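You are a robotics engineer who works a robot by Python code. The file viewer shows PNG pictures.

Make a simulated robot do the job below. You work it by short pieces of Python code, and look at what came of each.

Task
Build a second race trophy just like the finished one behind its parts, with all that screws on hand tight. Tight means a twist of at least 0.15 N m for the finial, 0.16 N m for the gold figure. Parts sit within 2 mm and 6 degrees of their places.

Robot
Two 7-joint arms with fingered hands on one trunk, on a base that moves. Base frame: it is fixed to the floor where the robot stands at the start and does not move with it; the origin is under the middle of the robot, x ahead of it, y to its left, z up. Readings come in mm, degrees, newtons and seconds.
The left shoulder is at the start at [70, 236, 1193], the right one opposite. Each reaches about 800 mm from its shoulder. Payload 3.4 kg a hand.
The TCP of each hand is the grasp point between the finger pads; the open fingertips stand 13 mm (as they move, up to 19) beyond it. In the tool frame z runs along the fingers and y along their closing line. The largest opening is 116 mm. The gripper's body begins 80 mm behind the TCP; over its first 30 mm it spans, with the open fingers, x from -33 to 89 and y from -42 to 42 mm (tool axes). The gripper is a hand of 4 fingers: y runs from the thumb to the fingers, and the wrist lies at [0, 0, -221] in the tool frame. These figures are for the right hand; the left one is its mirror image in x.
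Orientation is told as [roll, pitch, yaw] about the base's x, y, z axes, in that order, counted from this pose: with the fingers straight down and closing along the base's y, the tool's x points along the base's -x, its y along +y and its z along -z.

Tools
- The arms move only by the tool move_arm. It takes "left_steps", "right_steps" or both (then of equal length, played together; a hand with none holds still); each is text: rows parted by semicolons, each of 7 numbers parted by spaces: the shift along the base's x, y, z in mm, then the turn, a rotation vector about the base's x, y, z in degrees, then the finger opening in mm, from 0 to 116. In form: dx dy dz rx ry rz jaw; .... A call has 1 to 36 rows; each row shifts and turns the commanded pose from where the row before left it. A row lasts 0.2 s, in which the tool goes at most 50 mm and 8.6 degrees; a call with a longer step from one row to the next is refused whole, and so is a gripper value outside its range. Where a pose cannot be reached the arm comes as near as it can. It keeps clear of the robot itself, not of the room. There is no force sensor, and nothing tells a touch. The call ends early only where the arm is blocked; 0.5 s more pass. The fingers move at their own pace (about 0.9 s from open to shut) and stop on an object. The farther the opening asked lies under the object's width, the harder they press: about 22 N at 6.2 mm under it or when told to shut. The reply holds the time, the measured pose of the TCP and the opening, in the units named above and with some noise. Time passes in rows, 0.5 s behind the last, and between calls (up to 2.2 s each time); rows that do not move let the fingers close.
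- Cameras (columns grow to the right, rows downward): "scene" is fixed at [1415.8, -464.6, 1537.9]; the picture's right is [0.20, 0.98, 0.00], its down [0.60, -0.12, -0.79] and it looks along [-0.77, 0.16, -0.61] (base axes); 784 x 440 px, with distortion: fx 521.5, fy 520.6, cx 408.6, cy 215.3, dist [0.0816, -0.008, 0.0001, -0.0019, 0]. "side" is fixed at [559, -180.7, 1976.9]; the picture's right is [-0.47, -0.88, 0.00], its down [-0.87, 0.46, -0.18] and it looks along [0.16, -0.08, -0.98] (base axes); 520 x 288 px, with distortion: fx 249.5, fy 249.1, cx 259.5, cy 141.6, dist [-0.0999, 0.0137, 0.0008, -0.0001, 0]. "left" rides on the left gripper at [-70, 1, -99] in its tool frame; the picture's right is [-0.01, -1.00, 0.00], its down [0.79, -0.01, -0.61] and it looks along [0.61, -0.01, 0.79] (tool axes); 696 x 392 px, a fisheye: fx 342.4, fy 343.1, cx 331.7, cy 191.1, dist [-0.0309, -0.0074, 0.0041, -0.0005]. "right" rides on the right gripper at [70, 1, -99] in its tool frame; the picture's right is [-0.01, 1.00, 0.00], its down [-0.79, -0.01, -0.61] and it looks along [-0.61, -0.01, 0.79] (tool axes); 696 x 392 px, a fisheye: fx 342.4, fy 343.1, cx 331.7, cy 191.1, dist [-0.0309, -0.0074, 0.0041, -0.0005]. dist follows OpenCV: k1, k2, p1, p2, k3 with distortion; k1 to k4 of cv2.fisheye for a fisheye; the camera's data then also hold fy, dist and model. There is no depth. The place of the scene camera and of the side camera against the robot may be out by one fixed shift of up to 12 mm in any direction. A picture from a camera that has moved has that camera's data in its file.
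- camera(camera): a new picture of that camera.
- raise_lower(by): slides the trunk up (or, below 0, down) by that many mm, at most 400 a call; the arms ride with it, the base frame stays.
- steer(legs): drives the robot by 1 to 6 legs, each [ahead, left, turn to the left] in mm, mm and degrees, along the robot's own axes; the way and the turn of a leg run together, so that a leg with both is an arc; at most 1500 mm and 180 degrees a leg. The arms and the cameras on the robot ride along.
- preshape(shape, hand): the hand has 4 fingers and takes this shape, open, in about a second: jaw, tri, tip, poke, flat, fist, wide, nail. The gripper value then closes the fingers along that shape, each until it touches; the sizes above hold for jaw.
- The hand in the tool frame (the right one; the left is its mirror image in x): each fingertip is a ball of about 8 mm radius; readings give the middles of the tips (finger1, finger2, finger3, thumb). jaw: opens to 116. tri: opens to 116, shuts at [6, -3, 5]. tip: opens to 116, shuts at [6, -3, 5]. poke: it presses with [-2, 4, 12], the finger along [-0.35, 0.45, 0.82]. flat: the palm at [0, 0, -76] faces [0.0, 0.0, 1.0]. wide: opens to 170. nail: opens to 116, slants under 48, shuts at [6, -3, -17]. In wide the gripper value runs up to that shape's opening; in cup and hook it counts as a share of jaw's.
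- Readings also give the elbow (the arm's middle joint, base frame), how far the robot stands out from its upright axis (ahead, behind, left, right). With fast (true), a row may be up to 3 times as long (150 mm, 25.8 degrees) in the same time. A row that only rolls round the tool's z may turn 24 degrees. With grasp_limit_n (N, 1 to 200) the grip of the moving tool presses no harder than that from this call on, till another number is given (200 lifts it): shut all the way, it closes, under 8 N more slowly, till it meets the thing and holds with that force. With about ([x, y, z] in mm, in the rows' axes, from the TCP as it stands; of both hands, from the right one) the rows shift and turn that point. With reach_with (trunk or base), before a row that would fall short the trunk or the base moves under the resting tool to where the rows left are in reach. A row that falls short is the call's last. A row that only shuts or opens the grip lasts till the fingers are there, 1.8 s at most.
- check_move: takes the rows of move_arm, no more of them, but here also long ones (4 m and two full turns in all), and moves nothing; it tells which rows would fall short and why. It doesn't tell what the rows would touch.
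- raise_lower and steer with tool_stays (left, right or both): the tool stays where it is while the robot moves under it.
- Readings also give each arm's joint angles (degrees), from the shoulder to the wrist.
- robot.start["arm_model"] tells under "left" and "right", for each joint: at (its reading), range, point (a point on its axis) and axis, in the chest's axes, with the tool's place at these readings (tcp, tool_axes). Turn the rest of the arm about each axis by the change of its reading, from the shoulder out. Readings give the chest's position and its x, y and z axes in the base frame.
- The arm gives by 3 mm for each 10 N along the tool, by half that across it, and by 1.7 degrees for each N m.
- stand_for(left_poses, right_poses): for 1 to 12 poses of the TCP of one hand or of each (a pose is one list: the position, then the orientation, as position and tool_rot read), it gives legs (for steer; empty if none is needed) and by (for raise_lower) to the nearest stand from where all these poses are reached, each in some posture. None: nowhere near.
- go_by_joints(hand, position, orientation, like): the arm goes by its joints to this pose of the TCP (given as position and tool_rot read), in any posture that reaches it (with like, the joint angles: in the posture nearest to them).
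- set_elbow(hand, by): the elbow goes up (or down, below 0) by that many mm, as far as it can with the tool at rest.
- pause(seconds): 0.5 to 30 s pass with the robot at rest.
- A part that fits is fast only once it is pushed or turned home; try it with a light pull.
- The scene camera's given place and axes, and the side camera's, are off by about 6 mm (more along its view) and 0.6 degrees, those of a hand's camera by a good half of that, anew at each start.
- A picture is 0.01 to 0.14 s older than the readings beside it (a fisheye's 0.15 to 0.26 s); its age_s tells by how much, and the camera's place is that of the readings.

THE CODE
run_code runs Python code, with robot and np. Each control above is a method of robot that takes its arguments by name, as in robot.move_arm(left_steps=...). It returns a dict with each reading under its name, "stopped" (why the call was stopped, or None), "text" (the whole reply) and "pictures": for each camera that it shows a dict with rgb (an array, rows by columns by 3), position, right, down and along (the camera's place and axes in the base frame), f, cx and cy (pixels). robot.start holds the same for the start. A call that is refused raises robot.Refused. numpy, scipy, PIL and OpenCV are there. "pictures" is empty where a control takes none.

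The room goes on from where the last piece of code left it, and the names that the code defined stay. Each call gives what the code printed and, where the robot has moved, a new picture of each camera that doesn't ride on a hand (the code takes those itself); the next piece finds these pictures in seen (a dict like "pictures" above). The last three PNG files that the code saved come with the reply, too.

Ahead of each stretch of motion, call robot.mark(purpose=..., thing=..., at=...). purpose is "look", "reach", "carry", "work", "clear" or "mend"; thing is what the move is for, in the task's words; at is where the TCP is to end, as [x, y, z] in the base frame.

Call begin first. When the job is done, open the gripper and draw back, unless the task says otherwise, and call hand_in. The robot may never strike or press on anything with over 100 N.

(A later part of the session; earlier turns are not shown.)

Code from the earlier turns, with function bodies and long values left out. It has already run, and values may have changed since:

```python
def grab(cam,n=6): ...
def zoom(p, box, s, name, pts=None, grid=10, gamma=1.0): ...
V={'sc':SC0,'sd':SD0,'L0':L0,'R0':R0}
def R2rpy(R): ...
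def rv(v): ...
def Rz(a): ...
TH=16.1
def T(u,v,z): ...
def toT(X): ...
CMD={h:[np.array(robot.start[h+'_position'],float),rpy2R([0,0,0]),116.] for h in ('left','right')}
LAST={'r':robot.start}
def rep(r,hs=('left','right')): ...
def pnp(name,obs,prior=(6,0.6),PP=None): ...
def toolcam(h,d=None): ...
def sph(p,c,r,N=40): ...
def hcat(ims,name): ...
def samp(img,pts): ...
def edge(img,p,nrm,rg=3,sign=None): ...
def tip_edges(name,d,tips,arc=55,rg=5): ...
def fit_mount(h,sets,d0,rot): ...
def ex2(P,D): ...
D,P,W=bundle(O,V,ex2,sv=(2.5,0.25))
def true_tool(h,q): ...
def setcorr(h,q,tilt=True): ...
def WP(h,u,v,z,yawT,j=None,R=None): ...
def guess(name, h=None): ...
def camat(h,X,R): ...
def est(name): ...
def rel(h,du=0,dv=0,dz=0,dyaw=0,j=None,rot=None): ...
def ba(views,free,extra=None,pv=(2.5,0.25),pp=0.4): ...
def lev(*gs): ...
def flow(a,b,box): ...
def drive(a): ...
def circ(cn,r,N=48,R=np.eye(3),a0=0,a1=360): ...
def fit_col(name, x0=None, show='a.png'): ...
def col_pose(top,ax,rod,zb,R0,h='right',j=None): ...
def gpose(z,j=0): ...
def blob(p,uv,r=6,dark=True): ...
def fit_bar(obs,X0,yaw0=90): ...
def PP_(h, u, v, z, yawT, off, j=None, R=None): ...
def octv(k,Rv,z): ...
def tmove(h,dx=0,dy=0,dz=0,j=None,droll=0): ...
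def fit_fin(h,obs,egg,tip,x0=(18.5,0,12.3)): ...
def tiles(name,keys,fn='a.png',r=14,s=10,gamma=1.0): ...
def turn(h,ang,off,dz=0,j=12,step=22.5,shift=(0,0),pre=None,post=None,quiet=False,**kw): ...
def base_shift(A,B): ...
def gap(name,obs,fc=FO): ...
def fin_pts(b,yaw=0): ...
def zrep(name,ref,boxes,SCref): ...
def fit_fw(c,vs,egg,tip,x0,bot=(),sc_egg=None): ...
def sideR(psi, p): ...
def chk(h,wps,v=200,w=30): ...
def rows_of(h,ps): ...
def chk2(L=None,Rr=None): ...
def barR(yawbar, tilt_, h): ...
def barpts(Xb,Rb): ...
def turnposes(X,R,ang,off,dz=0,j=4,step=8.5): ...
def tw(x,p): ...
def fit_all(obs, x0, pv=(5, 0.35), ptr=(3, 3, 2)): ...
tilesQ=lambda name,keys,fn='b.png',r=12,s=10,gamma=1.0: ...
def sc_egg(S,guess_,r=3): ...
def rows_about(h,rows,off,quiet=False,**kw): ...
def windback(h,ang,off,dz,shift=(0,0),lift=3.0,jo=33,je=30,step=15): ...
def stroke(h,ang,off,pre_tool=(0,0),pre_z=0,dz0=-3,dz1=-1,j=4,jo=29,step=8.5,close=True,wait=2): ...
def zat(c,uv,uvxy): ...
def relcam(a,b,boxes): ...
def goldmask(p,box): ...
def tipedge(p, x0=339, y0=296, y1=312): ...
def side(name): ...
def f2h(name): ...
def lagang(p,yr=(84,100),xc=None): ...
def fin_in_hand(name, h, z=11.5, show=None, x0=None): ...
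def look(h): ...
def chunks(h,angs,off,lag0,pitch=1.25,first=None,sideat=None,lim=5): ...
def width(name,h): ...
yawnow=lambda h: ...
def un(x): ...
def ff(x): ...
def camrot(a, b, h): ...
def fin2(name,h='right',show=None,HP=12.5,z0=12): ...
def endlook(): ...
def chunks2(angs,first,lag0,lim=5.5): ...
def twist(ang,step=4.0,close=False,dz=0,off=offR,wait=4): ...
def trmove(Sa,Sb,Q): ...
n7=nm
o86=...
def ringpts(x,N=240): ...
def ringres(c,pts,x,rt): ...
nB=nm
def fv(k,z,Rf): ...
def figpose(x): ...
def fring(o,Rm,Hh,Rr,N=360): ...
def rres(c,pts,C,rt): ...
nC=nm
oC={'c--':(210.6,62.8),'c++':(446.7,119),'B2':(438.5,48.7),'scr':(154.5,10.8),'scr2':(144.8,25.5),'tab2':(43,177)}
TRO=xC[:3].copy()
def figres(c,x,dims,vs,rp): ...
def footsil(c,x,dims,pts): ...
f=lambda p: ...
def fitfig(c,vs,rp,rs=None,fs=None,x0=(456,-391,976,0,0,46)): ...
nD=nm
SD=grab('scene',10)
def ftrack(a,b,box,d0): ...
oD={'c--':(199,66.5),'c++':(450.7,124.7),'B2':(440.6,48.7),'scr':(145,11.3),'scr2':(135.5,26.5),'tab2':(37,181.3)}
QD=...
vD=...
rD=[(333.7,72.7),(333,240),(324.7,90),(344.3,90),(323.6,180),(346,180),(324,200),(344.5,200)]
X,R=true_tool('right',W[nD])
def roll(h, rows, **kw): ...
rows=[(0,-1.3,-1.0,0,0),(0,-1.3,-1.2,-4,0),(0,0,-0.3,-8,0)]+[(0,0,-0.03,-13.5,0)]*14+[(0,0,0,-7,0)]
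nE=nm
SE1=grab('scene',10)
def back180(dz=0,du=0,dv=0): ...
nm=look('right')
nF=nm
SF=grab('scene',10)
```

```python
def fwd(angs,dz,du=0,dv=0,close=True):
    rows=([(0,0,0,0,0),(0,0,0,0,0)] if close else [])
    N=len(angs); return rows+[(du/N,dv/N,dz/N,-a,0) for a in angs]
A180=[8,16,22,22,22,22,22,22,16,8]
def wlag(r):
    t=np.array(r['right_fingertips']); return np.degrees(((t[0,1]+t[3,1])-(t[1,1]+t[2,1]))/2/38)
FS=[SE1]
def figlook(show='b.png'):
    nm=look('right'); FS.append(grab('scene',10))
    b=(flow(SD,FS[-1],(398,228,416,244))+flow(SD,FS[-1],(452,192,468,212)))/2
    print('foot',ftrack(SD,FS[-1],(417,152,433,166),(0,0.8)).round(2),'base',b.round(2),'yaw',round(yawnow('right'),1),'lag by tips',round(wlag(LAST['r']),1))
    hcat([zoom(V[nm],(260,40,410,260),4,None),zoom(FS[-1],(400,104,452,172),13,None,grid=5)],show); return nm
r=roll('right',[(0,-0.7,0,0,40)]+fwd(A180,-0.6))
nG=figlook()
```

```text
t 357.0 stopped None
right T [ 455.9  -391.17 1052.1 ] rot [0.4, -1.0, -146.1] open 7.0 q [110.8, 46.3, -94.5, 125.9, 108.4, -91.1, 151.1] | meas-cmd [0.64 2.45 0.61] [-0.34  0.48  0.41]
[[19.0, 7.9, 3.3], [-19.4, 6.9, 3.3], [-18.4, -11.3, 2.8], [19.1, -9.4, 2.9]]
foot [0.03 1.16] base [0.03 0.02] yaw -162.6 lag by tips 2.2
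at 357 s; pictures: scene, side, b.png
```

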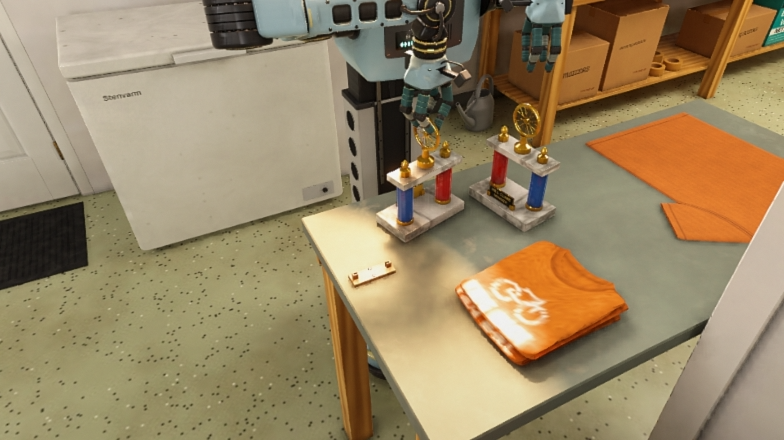

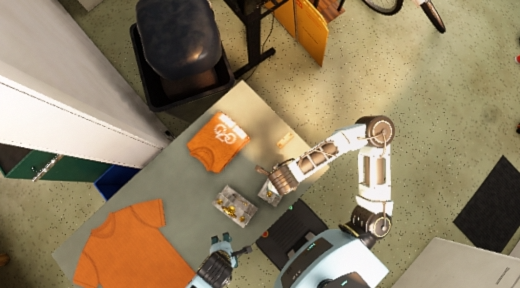

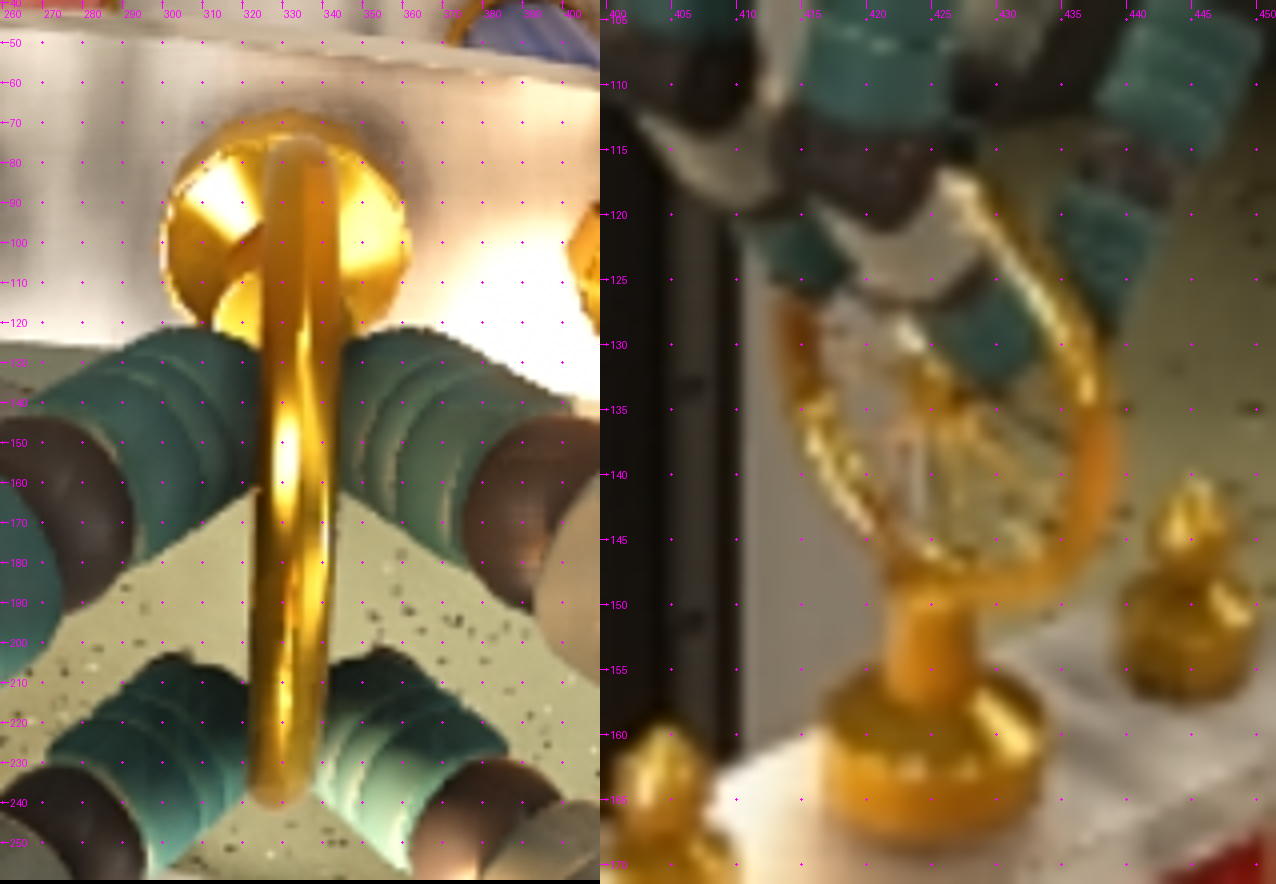

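```python
def fh(S):
    out=[ftrack(SE1,S,b,(0,0.4))[1] for b in ((417,152,433,168),(414,139,440,151),(430,136,441,151))]
    ref=np.mean([flow(SE1,S,b)[1] for b in ((399,158,411,178),(439,140,451,158))]); return np.round(out,2),round(ref,2)
print(fh(SF),fh(FS[1]))
r=roll('right',back180(dz=0.3)+fwd(A180,-0.7))
nG=figlook(); print(fh(FS[-1]))
```

```text
(array([0.11, 0.26, 0.2 ]), np.float64(0.0)) (array([0.26, 0.09, 0.1 ]), np.float64(0.0))
t 365.5 stopped None
right T [ 455.73 -390.7  1052.1 ] rot [0.4, -0.7, -146.2] open 1.7 q [110.3, 46.3, -94.3, 126.2, 107.7, -91.0, 151.3] | meas-cmd [0.46 2.91 1.01] [-0.18  0.23  0.31]
[[19.5, 10.6, 4.9], [-19.4, 9.2, 3.8], [-18.6, -8.5, 3.6], [19.1, -7.3, 5.1]]
foot [-0.1   1.38] base [0.03 0.02] yaw -162.6 lag by tips 2.0
(array([0.55, 0.36, 0.24]), np.float64(-0.0))
at 365 s; pictures: scene, side, b.png
```

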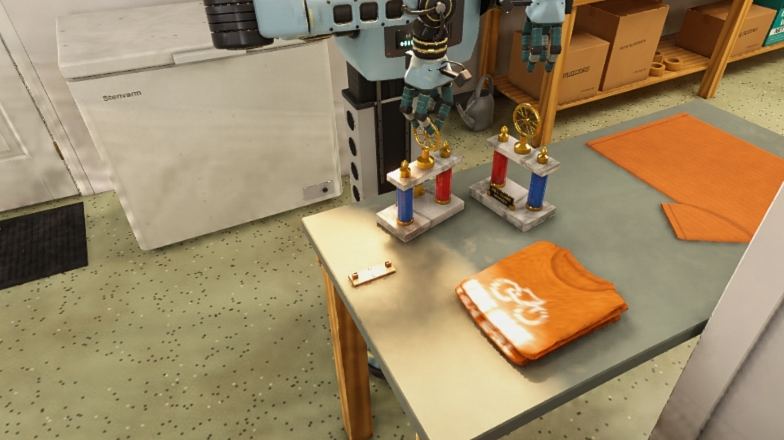

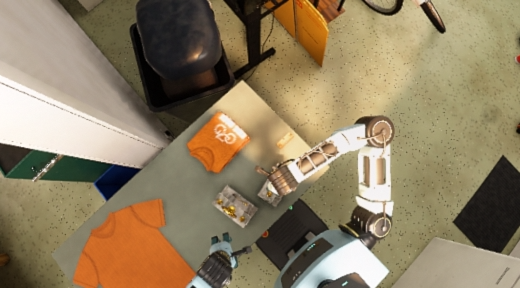

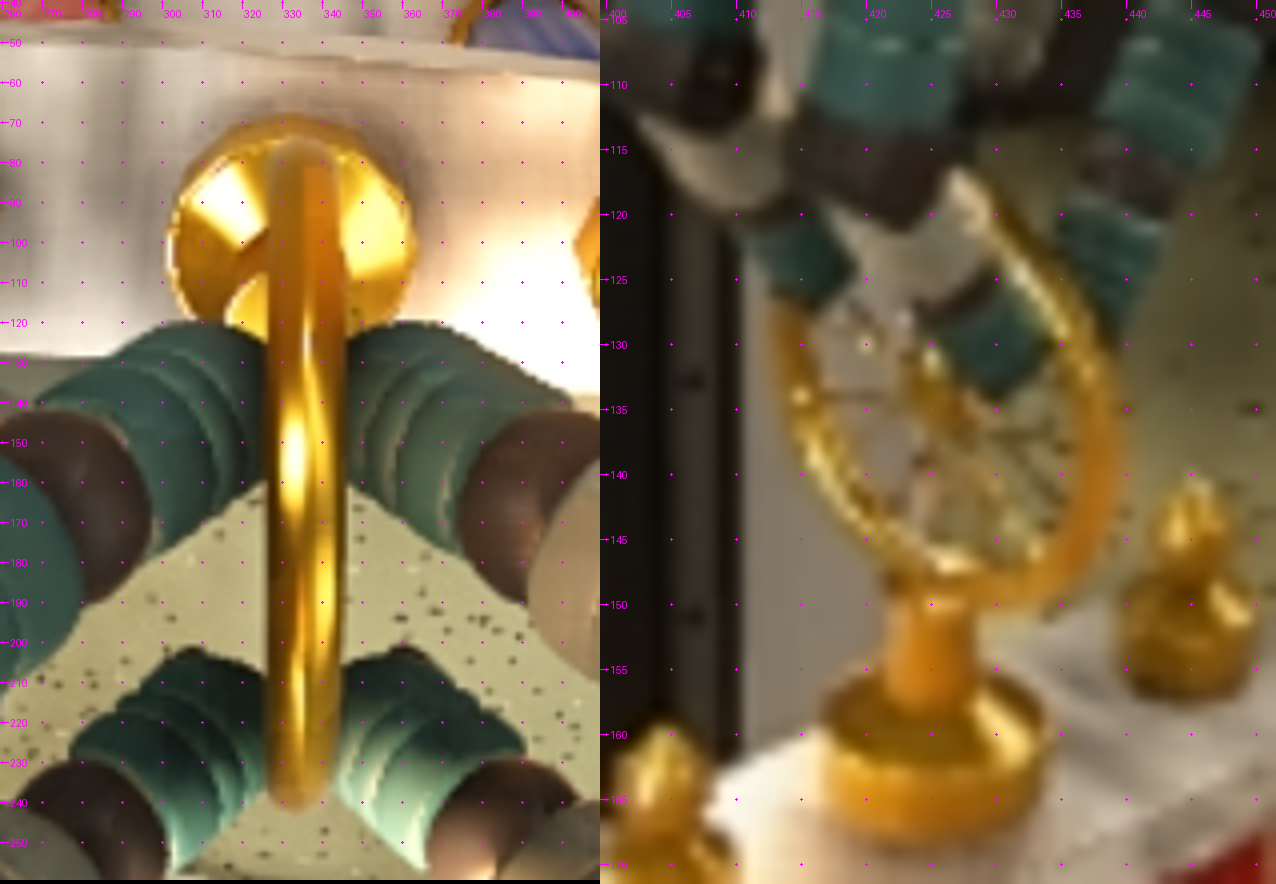

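```python
def rimlag(nm):
    # wheel's turn in the hand from the rim's far end and the foot's centre
    a=V[nm]['rgb'].astype(float); g=np.clip(((a[...,0]-a[...,2])/(a[...,0]+20)-0.42)/0.12,0,1)
    out=[]
    for r0,r1 in ((128,150),(215,232)):
        m=g[r0:r1,285:385].mean(0); out.append((m*np.arange(285,385)).sum()/m.sum())
    return np.degrees(((out[0]-333.3)/3.05-(out[1]-333.3)/2.7)/38),out
for k in (nB,nC,nD,nE,nF,nG): print(k,rimlag(k))
def parts(angs,first):
    ims=[]; tot=0
    for i,a in enumerate(angs):
        N=int(np.ceil(a/16)); rows=(first if i==0 else [])+fwd([a/N]*N,-a/360,close=(i==0 and len(first)>0))
        r=roll('right',rows); tot+=a; nm=look('right'); l,o=rimlag(nm); print(nm,'lag',round(l,1),'by tips',round(wlag(r),1))
        ims.append(zoom(V[nm],(270,55,400,255),3,None))
        if abs(l)>4.5 or abs(wlag(r))>6: print('STOP after',tot); break
    hcat(ims,'a.png'); return nm,tot
```

```text
R88 (np.float64(1.7245217498467096), [np.float64(336.72673988378517), np.float64(333.2453928677486)])
R89 (np.float64(0.9914116415770694), [np.float64(336.6429258791647), np.float64(334.48398286199335)])
R90 (np.float64(-1.175833978472531), [np.float64(335.4424286967698), np.float64(337.302151314878)])
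R91 (np.float64(0.1351654328485494), [np.float64(334.25247255260535), np.float64(333.9011306270298)])
R92 (np.float64(5.944964919846855), [np.float64(330.3851074502539), np.float64(320.07390818933544)])
R94 (np.float64(0.3555505161566535), [np.float64(336.00043927199886), np.float64(335.0538657111264)])
at 365 s; pictures: none, as the robot has not moved
```

```python
nm,tot=parts([45]*4,back180(dz=0.1))
nG=figlook(); print(fh(FS[-1]))
```

```text
t 372.7 stopped None
right T [ 455.02 -391.33 1050.9 ] rot [-0.5, -0.2, -11.2] open 1.4 q [101.2, 46.5, -85.0, 126.6, 103.8, -96.3, 18.2] | meas-cmd [-0.24  2.28 -0.16] [ 0.01 -0.23  0.31]
[[19.2, 8.4, 5.7], [-18.3, 8.9, 4.2], [-18.6, -8.5, 3.6], [20.3, -8.7, 4.6]]
R95 lag -1.9 by tips -0.5
t 373.7 stopped None
right T [ 454.82 -391.69 1050.8 ] rot [-0.5, -0.5, -56.2] open 1.5 q [103.5, 46.7, -87.6, 126.7, 104.7, -94.8, 62.8] | meas-cmd [-0.45  1.93 -0.14] [-0.15  0.01  0.31]
[[19.2, 8.4, 5.7], [-18.3, 8.9, 4.2], [-18.6, -8.5, 3.6], [20.3, -8.7, 4.6]]
R96 lag -0.5 by tips -0.5
t 374.8 stopped None
right T [ 456.44 -391.85 1052.2 ] rot [-0.2, -0.6, -101.2] open 1.5 q [106.5, 46.8, -90.5, 126.6, 106.1, -93.0, 107.1] | meas-cmd [1.17 1.77 1.39] [-0.01  0.18  0.31]
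[[19.2, 8.4, 5.7], [-18.3, 8.9, 4.2], [-18.6, -8.5, 3.6], [20.3, -8.7, 4.6]]
R97 lag -0.4 by tips -0.5
t 376.0 stopped None
right T [ 456.4  -391.63 1052.3 ] rot [0.4, -0.7, -146.4] open 1.5 q [111.1, 46.4, -95.0, 126.3, 107.9, -90.6, 151.5] | meas-cmd [1.13 1.99 1.61] [-0.18  0.23  0.11]
[[19.2, 8.4, 5.7], [-18.3, 8.9, 4.2], [-18.6, -8.5, 3.6], [20.3, -8.7, 4.6]]
R98 lag -0.4 by tips -0.5
foot [-0.2   1.42] base [ 0.   -0.01] yaw -162.6 lag by tips -0.5
(array([0.69, 0.62, 0.47]), np.float64(-0.02))
at 376 s; pictures: scene, side, a.png, b.png
```

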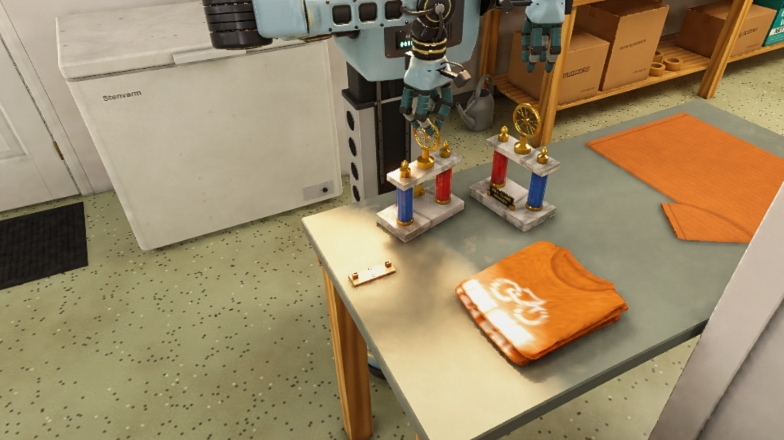

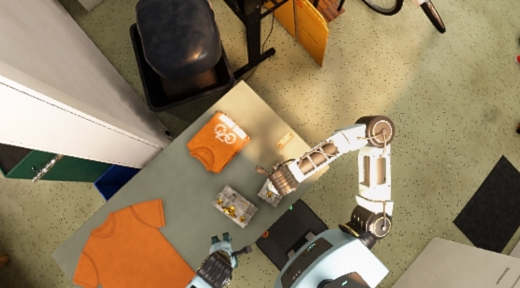

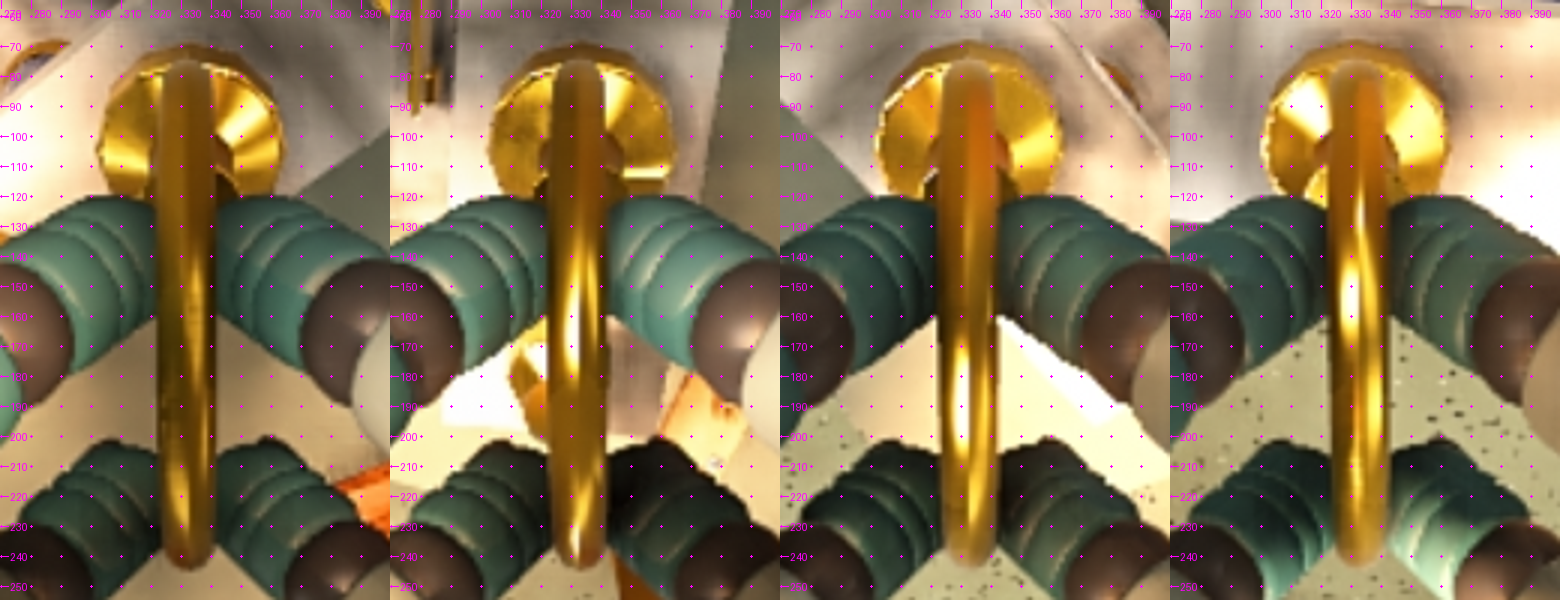

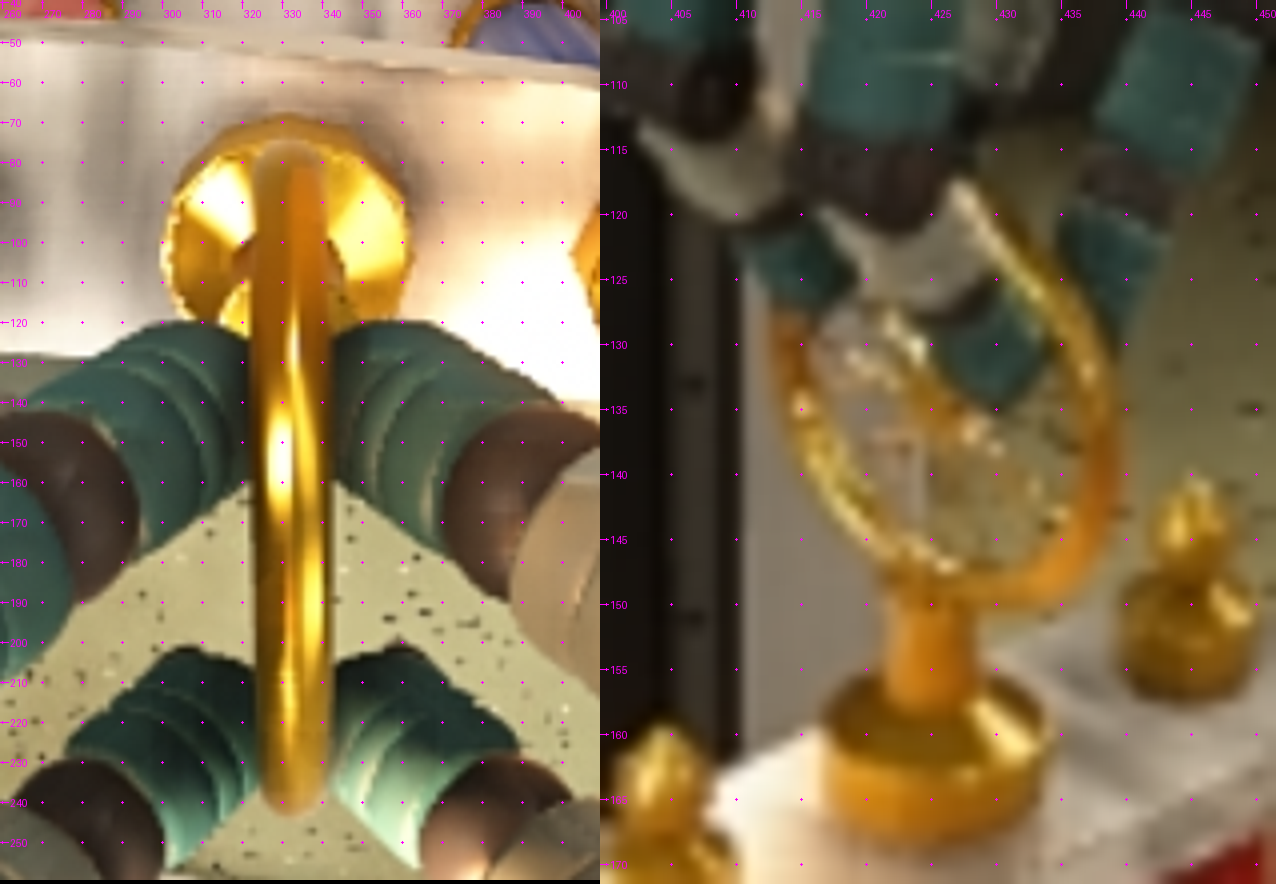

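```python
nm,tot=parts([45]*4,back180(dz=0.8))
nG=figlook(); print(fh(FS[-1]))
```

```text
t 383.3 stopped None
right T [ 454.45 -391.17 1052.  ] rot [-0.5, -0.1, -11.2] open 0.9 q [101.0, 46.6, -85.1, 126.7, 103.7, -96.3, 18.2] | meas-cmd [-0.82  2.45  0.64] [ 0.03 -0.13  0.31]
[[18.0, 10.4, 4.4], [-18.3, 8.9, 4.2], [-19.3, -8.2, 3.9], [19.5, -7.9, 4.2]]
R100 lag -0.7 by tips 1.4
t 384.7 stopped None
right T [ 454.49 -390.66 1051.9 ] rot [-0.5, -0.6, -56.2] open 0.9 q [104.7, 46.5, -88.4, 126.4, 105.6, -94.6, 62.5] | meas-cmd [-0.78  2.96  0.66] [-0.23 -0.05  0.31]
[[18.7, 8.7, 4.6], [-18.3, 8.9, 4.2], [-19.3, -8.2, 3.9], [19.5, -7.9, 4.2]]
R101 lag -0.3 by tips 0.1
t 385.7 stopped None
right T [ 455.75 -390.61 1051.8 ] rot [-0.2, -0.8, -101.1] open 1.0 q [107.0, 46.7, -90.9, 126.5, 106.4, -92.8, 107.1] | meas-cmd [0.49 3.01 0.69] [-0.2   0.22  0.41]
[[19.4, 9.6, 5.0], [-18.3, 8.9, 4.2], [-19.3, -8.2, 3.9], [19.5, -7.9, 4.2]]
R102 lag 0.0 by tips 0.8
t 386.8 stopped None
right T [ 455.44 -391.35 1051.9 ] rot [0.3, -0.8, -146.2] open 1.0 q [110.9, 46.4, -94.5, 126.0, 108.4, -90.9, 151.1] | meas-cmd [0.17 2.27 0.91] [-0.15  0.37  0.31]
[[19.4, 9.6, 5.0], [-18.3, 8.9, 4.2], [-19.3, -8.2, 3.9], [19.5, -7.9, 4.2]]
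R103 lag 0.2 by tips 0.8
foot [-0.16  1.65] base [-0.01 -0.02] yaw -162.6 lag by tips 0.8
(array([0.87, 0.72, 0.46]), np.float64(-0.01))
at 387 s; pictures: scene, side, a.png, b.png
```

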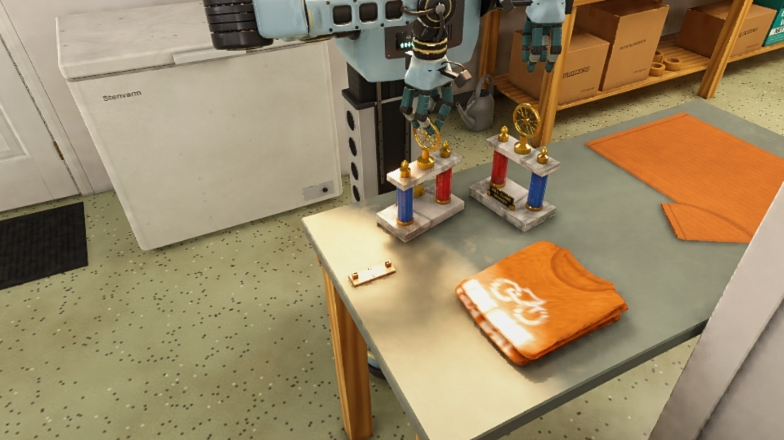

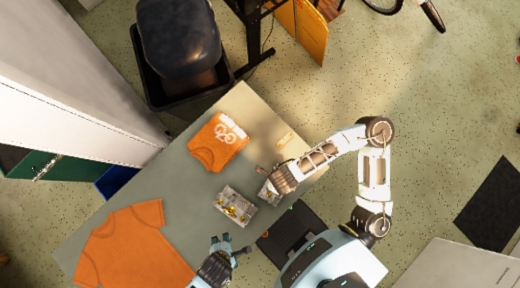

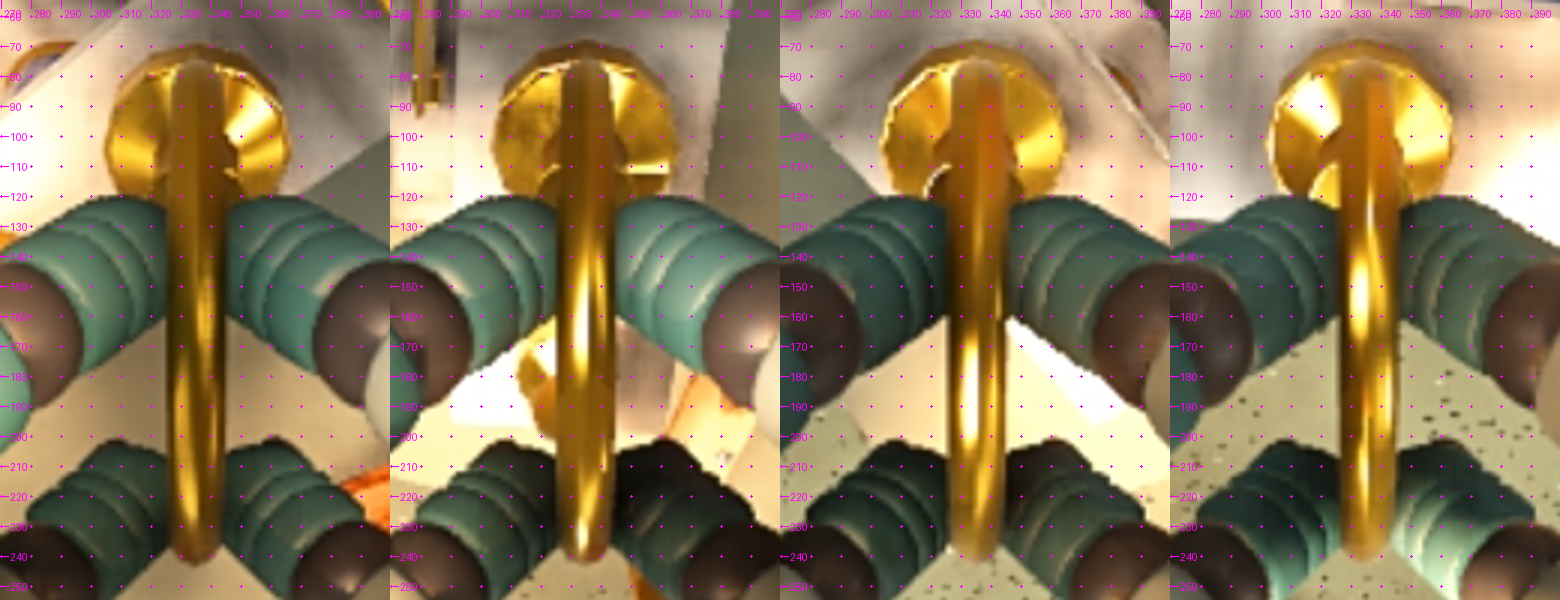

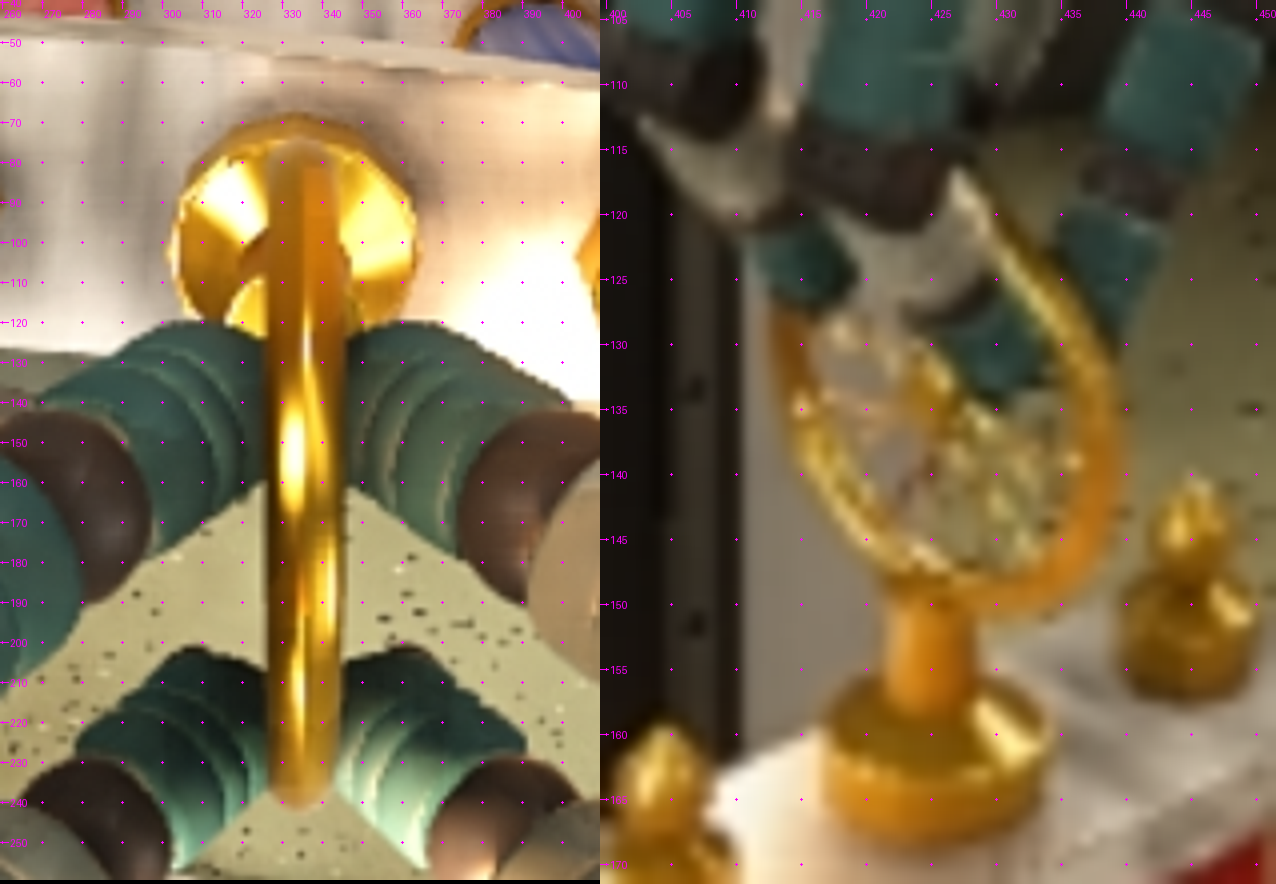

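```python
nm,tot=parts([48,47,43,42],back180(dz=0.1))
nG=figlook(); print(fh(FS[-1]))
```

```text
t 394.2 stopped None
right T [ 457.26 -391.87 1052.4 ] rot [-0.6, -0.2, -14.3] open 3.2 q [100.9, 46.6, -84.8, 126.7, 103.8, -96.5, 21.4] | meas-cmd [2.   1.74 1.44] [-0.09 -0.18  0.21]
[[19.4, 8.7, 4.2], [-18.3, 8.9, 4.2], [-18.9, -8.4, 4.9], [19.0, -9.3, 3.9]]
R105 lag -1.6 by tips -0.8
t 395.7 stopped None
right T [ 456.89 -392.08 1052.5 ] rot [-0.6, -0.6, -61.0] open 3.2 q [103.5, 46.7, -87.6, 126.6, 105.0, -95.0, 67.5] | meas-cmd [1.62 1.54 1.68] [-0.27  0.11  0.51]
[[19.1, 8.3, 3.9], [-18.3, 8.9, 4.2], [-18.9, -8.4, 4.9], [19.0, -9.3, 3.9]]
R106 lag -0.9 by tips -1.1
t 396.8 stopped None
right T [ 456.77 -392.15 1052.6 ] rot [-0.1, -0.7, -104.0] open 3.1 q [107.4, 46.7, -90.8, 126.5, 106.8, -93.1, 110.0] | meas-cmd [1.5  1.47 1.89] [-0.11  0.14  0.51]
[[18.5, 9.1, 4.5], [-18.3, 8.9, 4.2], [-18.9, -8.4, 4.9], [19.0, -9.3, 3.9]]
R107 lag -0.4 by tips -0.5
t 397.9 stopped None
right T [ 454.75 -391.57 1052.4 ] rot [0.2, -0.8, -146.1] open 3.1 q [109.9, 46.8, -93.7, 126.5, 107.7, -91.1, 151.3] | meas-cmd [-0.52  2.05  1.81] [-0.07  0.42  0.41]
[[18.5, 9.1, 4.5], [-18.3, 8.9, 4.2], [-18.9, -8.4, 4.9], [19.0, -9.3, 3.9]]
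R108 lag -0.3 by tips -0.5
foot [-0.19  1.81] base [-0.  0.] yaw -162.6 lag by tips -0.5
(array([1.06, 0.76, 0.34]), np.float64(0.0))
at 398 s; pictures: scene, side, a.png, b.png
```

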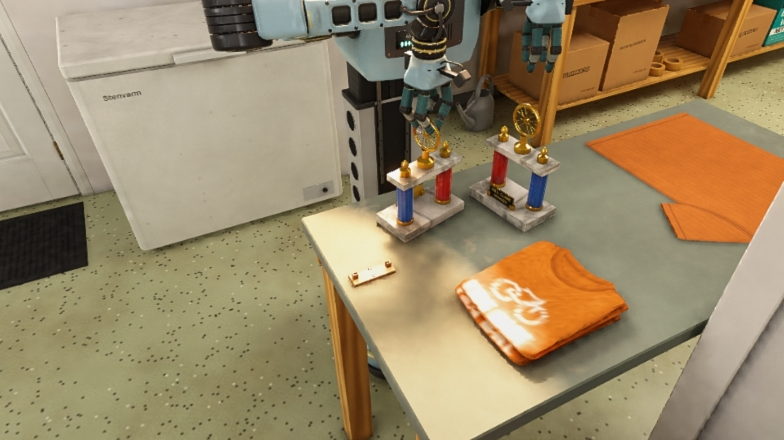

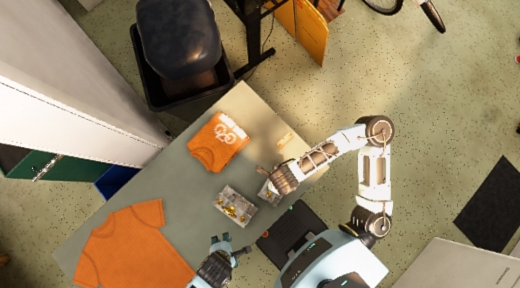

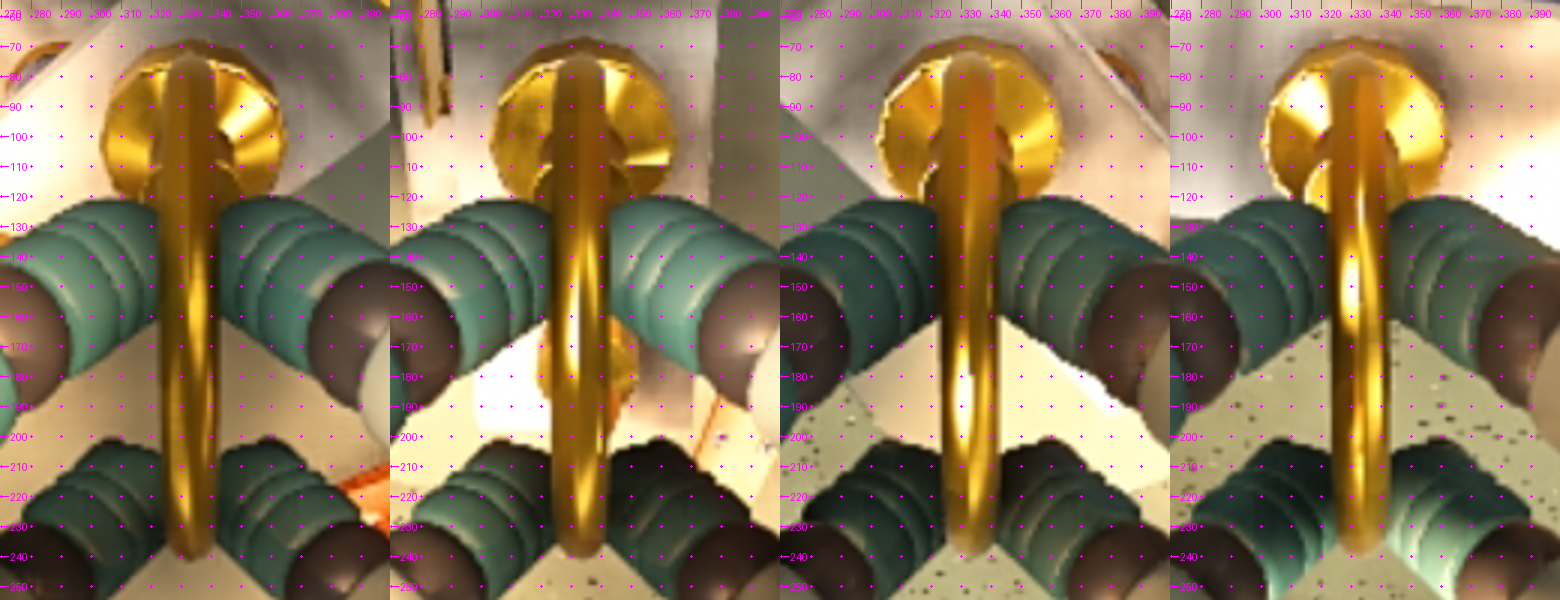

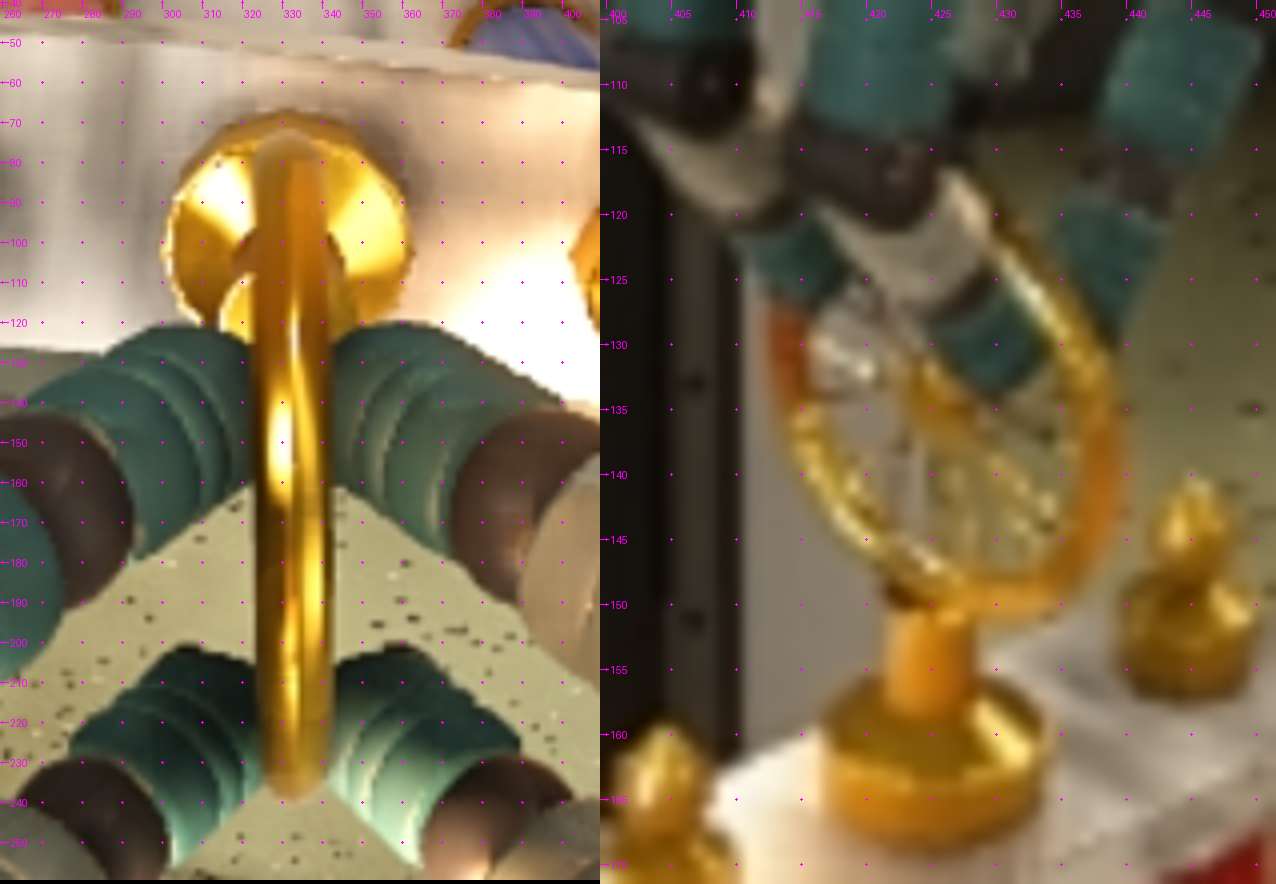

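```python
nm,tot=parts([32,32,31,29,28,28],back180(dz=-0.2))
nG=figlook(); print(fh(FS[-1]))
```

```text
t 404.9 stopped None
right T [ 454.24 -391.52 1053.6 ] rot [-0.7, 0.0, 1.9] open 0.2 q [101.0, 46.3, -84.3, 126.5, 104.3, -97.1, 5.4] | meas-cmd [-1.03  2.09  3.3 ] [-0.16 -0.15  0.41]
[[19.5, 9.3, 5.3], [-18.3, 8.9, 4.2], [-18.9, -8.4, 4.9], [19.3, -8.5, 5.6]]
R110 lag -0.7 by tips 0.2
t 406.2 stopped None
right T [ 454.04 -391.15 1053.5 ] rot [-0.7, -0.2, -30.1] open 0.2 q [101.9, 46.5, -85.2, 126.6, 104.7, -96.5, 37.2] | meas-cmd [-1.23  2.47  3.29] [-0.16  0.05  0.41]
[[19.5, 9.3, 5.3], [-18.3, 8.9, 4.2], [-18.9, -8.4, 4.9], [19.3, -8.5, 5.6]]
R111 lag 1.5 by tips 0.2
t 407.2 stopped None
right T [ 455.3 -391.1 1053.8] rot [-0.5, -0.7, -61.1] open 0.3 q [104.5, 46.4, -87.9, 126.4, 105.7, -94.9, 67.6] | meas-cmd [0.03 2.52 3.68] [-0.31 -0.03  0.41]
[[19.5, 9.3, 5.3], [-18.3, 8.9, 4.2], [-18.9, -8.4, 4.9], [19.3, -8.5, 5.6]]
R112 lag -0.3 by tips 0.2
t 408.0 stopped None
right T [ 455.8 -390.1 1053.4] rot [-0.2, -0.7, -90.2] open 0.3 q [106.5, 46.5, -90.2, 126.2, 106.4, -93.5, 96.2] | meas-cmd [0.53 3.52 3.36] [-0.16  0.07  0.31]
[[18.7, 9.4, 4.4], [-18.3, 8.9, 4.2], [-18.9, -8.4, 4.9], [19.3, -8.5, 5.6]]
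R113 lag 0.6 by tips 0.3
t 409.0 stopped None
right T [ 455.96 -390.25 1053.2 ] rot [0.0, -0.6, -118.2] open 0.8 q [107.6, 46.8, -91.2, 126.5, 106.7, -92.7, 124.0] | meas-cmd [0.69 3.37 3.23] [0.01 0.15 0.31]
[[18.7, 9.4, 4.4], [-18.3, 8.9, 4.2], [-18.9, -8.4, 4.9], [19.3, -8.5, 5.6]]
R114 lag 0.6 by tips 0.3
t 410.1 stopped None
right T [ 456.1 -390.5 1053.2] rot [0.4, -0.8, -146.3] open 0.8 q [109.7, 46.7, -93.7, 126.4, 107.6, -91.2, 151.5] | meas-cmd [0.83 3.12 3.31] [-0.23  0.31  0.21]
[[18.7, 9.4, 4.4], [-18.3, 8.9, 4.2], [-19.1, -9.3, 3.8], [19.3, -8.5, 5.6]]
R115 lag 0.9 by tips 1.0
foot [-0.16  2.1 ] base [-0.02 -0.01] yaw -162.6 lag by tips 1.0
(array([1.24, 0.87, 0.44]), np.float64(-0.02))
at 410 s; pictures: scene, side, b.png
```

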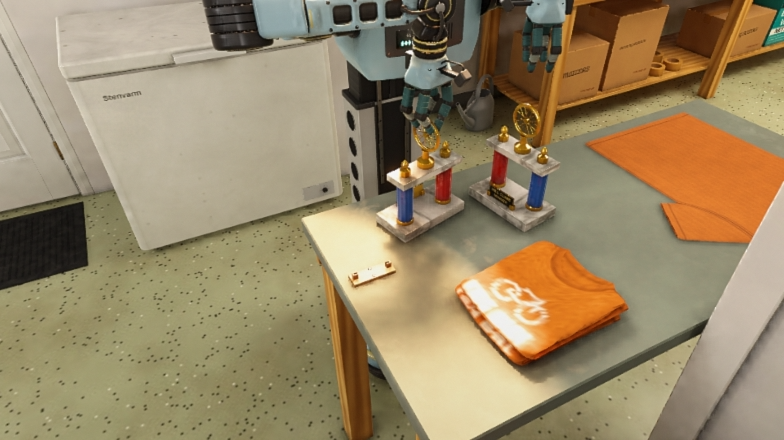

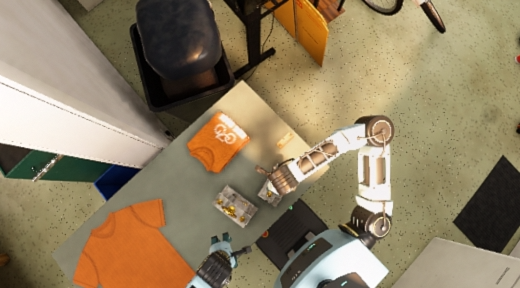

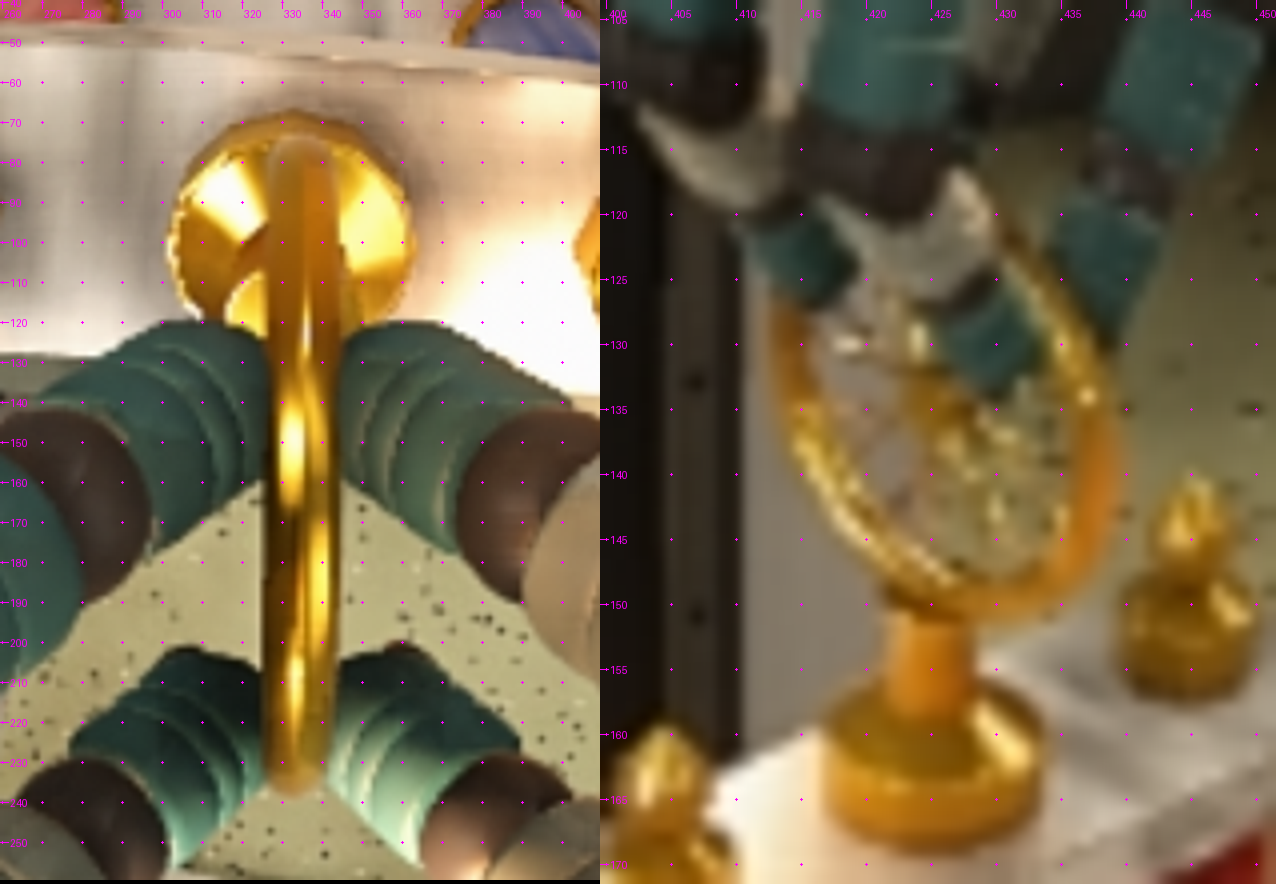

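```python
nm,tot=parts([32,32,31,29,28,28],back180(dz=-1.2))
nG=figlook(); print(fh(FS[-1]))
```

```text
t 417.0 stopped None
right T [ 454.75 -390.11 1052.5 ] rot [-0.6, 0.2, 1.9] open 1.4 q [100.9, 46.5, -84.4, 126.4, 104.3, -96.9, 5.0] | meas-cmd [-0.51  3.51  3.9 ] [-0.06  0.05  0.41]
[[18.7, 9.4, 4.4], [-18.4, 8.1, 4.1], [-18.7, -10.3, 3.9], [18.8, -8.2, 4.1]]
R117 lag -0.6 by tips 2.6
t 417.9 stopped None
right T [ 454.66 -390.08 1052.4 ] rot [-0.8, -0.2, -30.4] open 1.5 q [102.7, 46.8, -86.4, 126.6, 104.9, -95.6, 37.0] | meas-cmd [-0.61  3.54  3.89] [-0.25  0.1   0.11]
[[18.7, 9.4, 4.4], [-18.4, 8.1, 4.1], [-18.7, -10.3, 3.9], [18.8, -8.2, 4.1]]
R118 lag 2.1 by tips 2.6
t 418.8 stopped None
right T [ 454.88 -390.04 1052.3 ] rot [-0.7, -0.2, -61.2] open 1.5 q [103.7, 46.9, -87.4, 126.6, 105.3, -94.9, 67.7] | meas-cmd [-0.39  3.58  3.88] [0.03 0.39 0.31]
[[18.7, 9.4, 4.4], [-18.4, 8.1, 4.1], [-18.7, -10.3, 3.9], [18.8, -8.2, 4.1]]
R119 lag 1.2 by tips 2.6
t 420.1 stopped None
right T [ 455.19 -390.03 1052.4 ] rot [-0.4, -0.5, -89.9] open 1.9 q [105.8, 46.8, -89.7, 126.6, 105.9, -93.4, 96.0] | meas-cmd [-0.07  3.59  4.06] [0.04 0.27 0.61]
[[18.7, 9.4, 4.4], [-18.4, 8.1, 4.1], [-18.7, -10.3, 3.9], [18.8, -8.2, 4.1]]
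R120 lag 1.6 by tips 2.6
t 421.1 stopped None
right T [ 455.16 -392.31 1052.4 ] rot [0.3, -0.6, -117.9] open 2.0 q [108.5, 46.8, -92.1, 126.6, 106.8, -92.2, 123.6] | meas-cmd [-0.11  1.31  4.13] [-0.13 -0.11  0.62]
[[18.9, 7.9, 4.3], [-18.6, 9.2, 6.4], [-18.8, -8.5, 4.1], [18.3, -9.2, 5.3]]
R121 lag -1.9 by tips -1.5
t 422.3 stopped None
right T [ 456.16 -392.08 1053.8 ] rot [0.2, -0.7, -145.3] open 1.3 q [109.5, 46.8, -93.2, 126.4, 107.6, -91.5, 150.5] | meas-cmd [0.9  1.54 5.61] [-0.01  0.34  1.21]
[[18.9, 6.0, 4.2], [-18.7, 12.5, 6.1], [-18.8, -5.8, 3.2], [18.3, -11.8, 5.5]]
R122 lag -8.3 by tips -9.4
STOP after 180
foot [-0.64  2.25] base [1.89 2.33] yaw -162.6 lag by tips -9.4
(array([1.45, 0.67, 0.39]), np.float64(0.64))
at 422 s; pictures: scene, side, b.png
```

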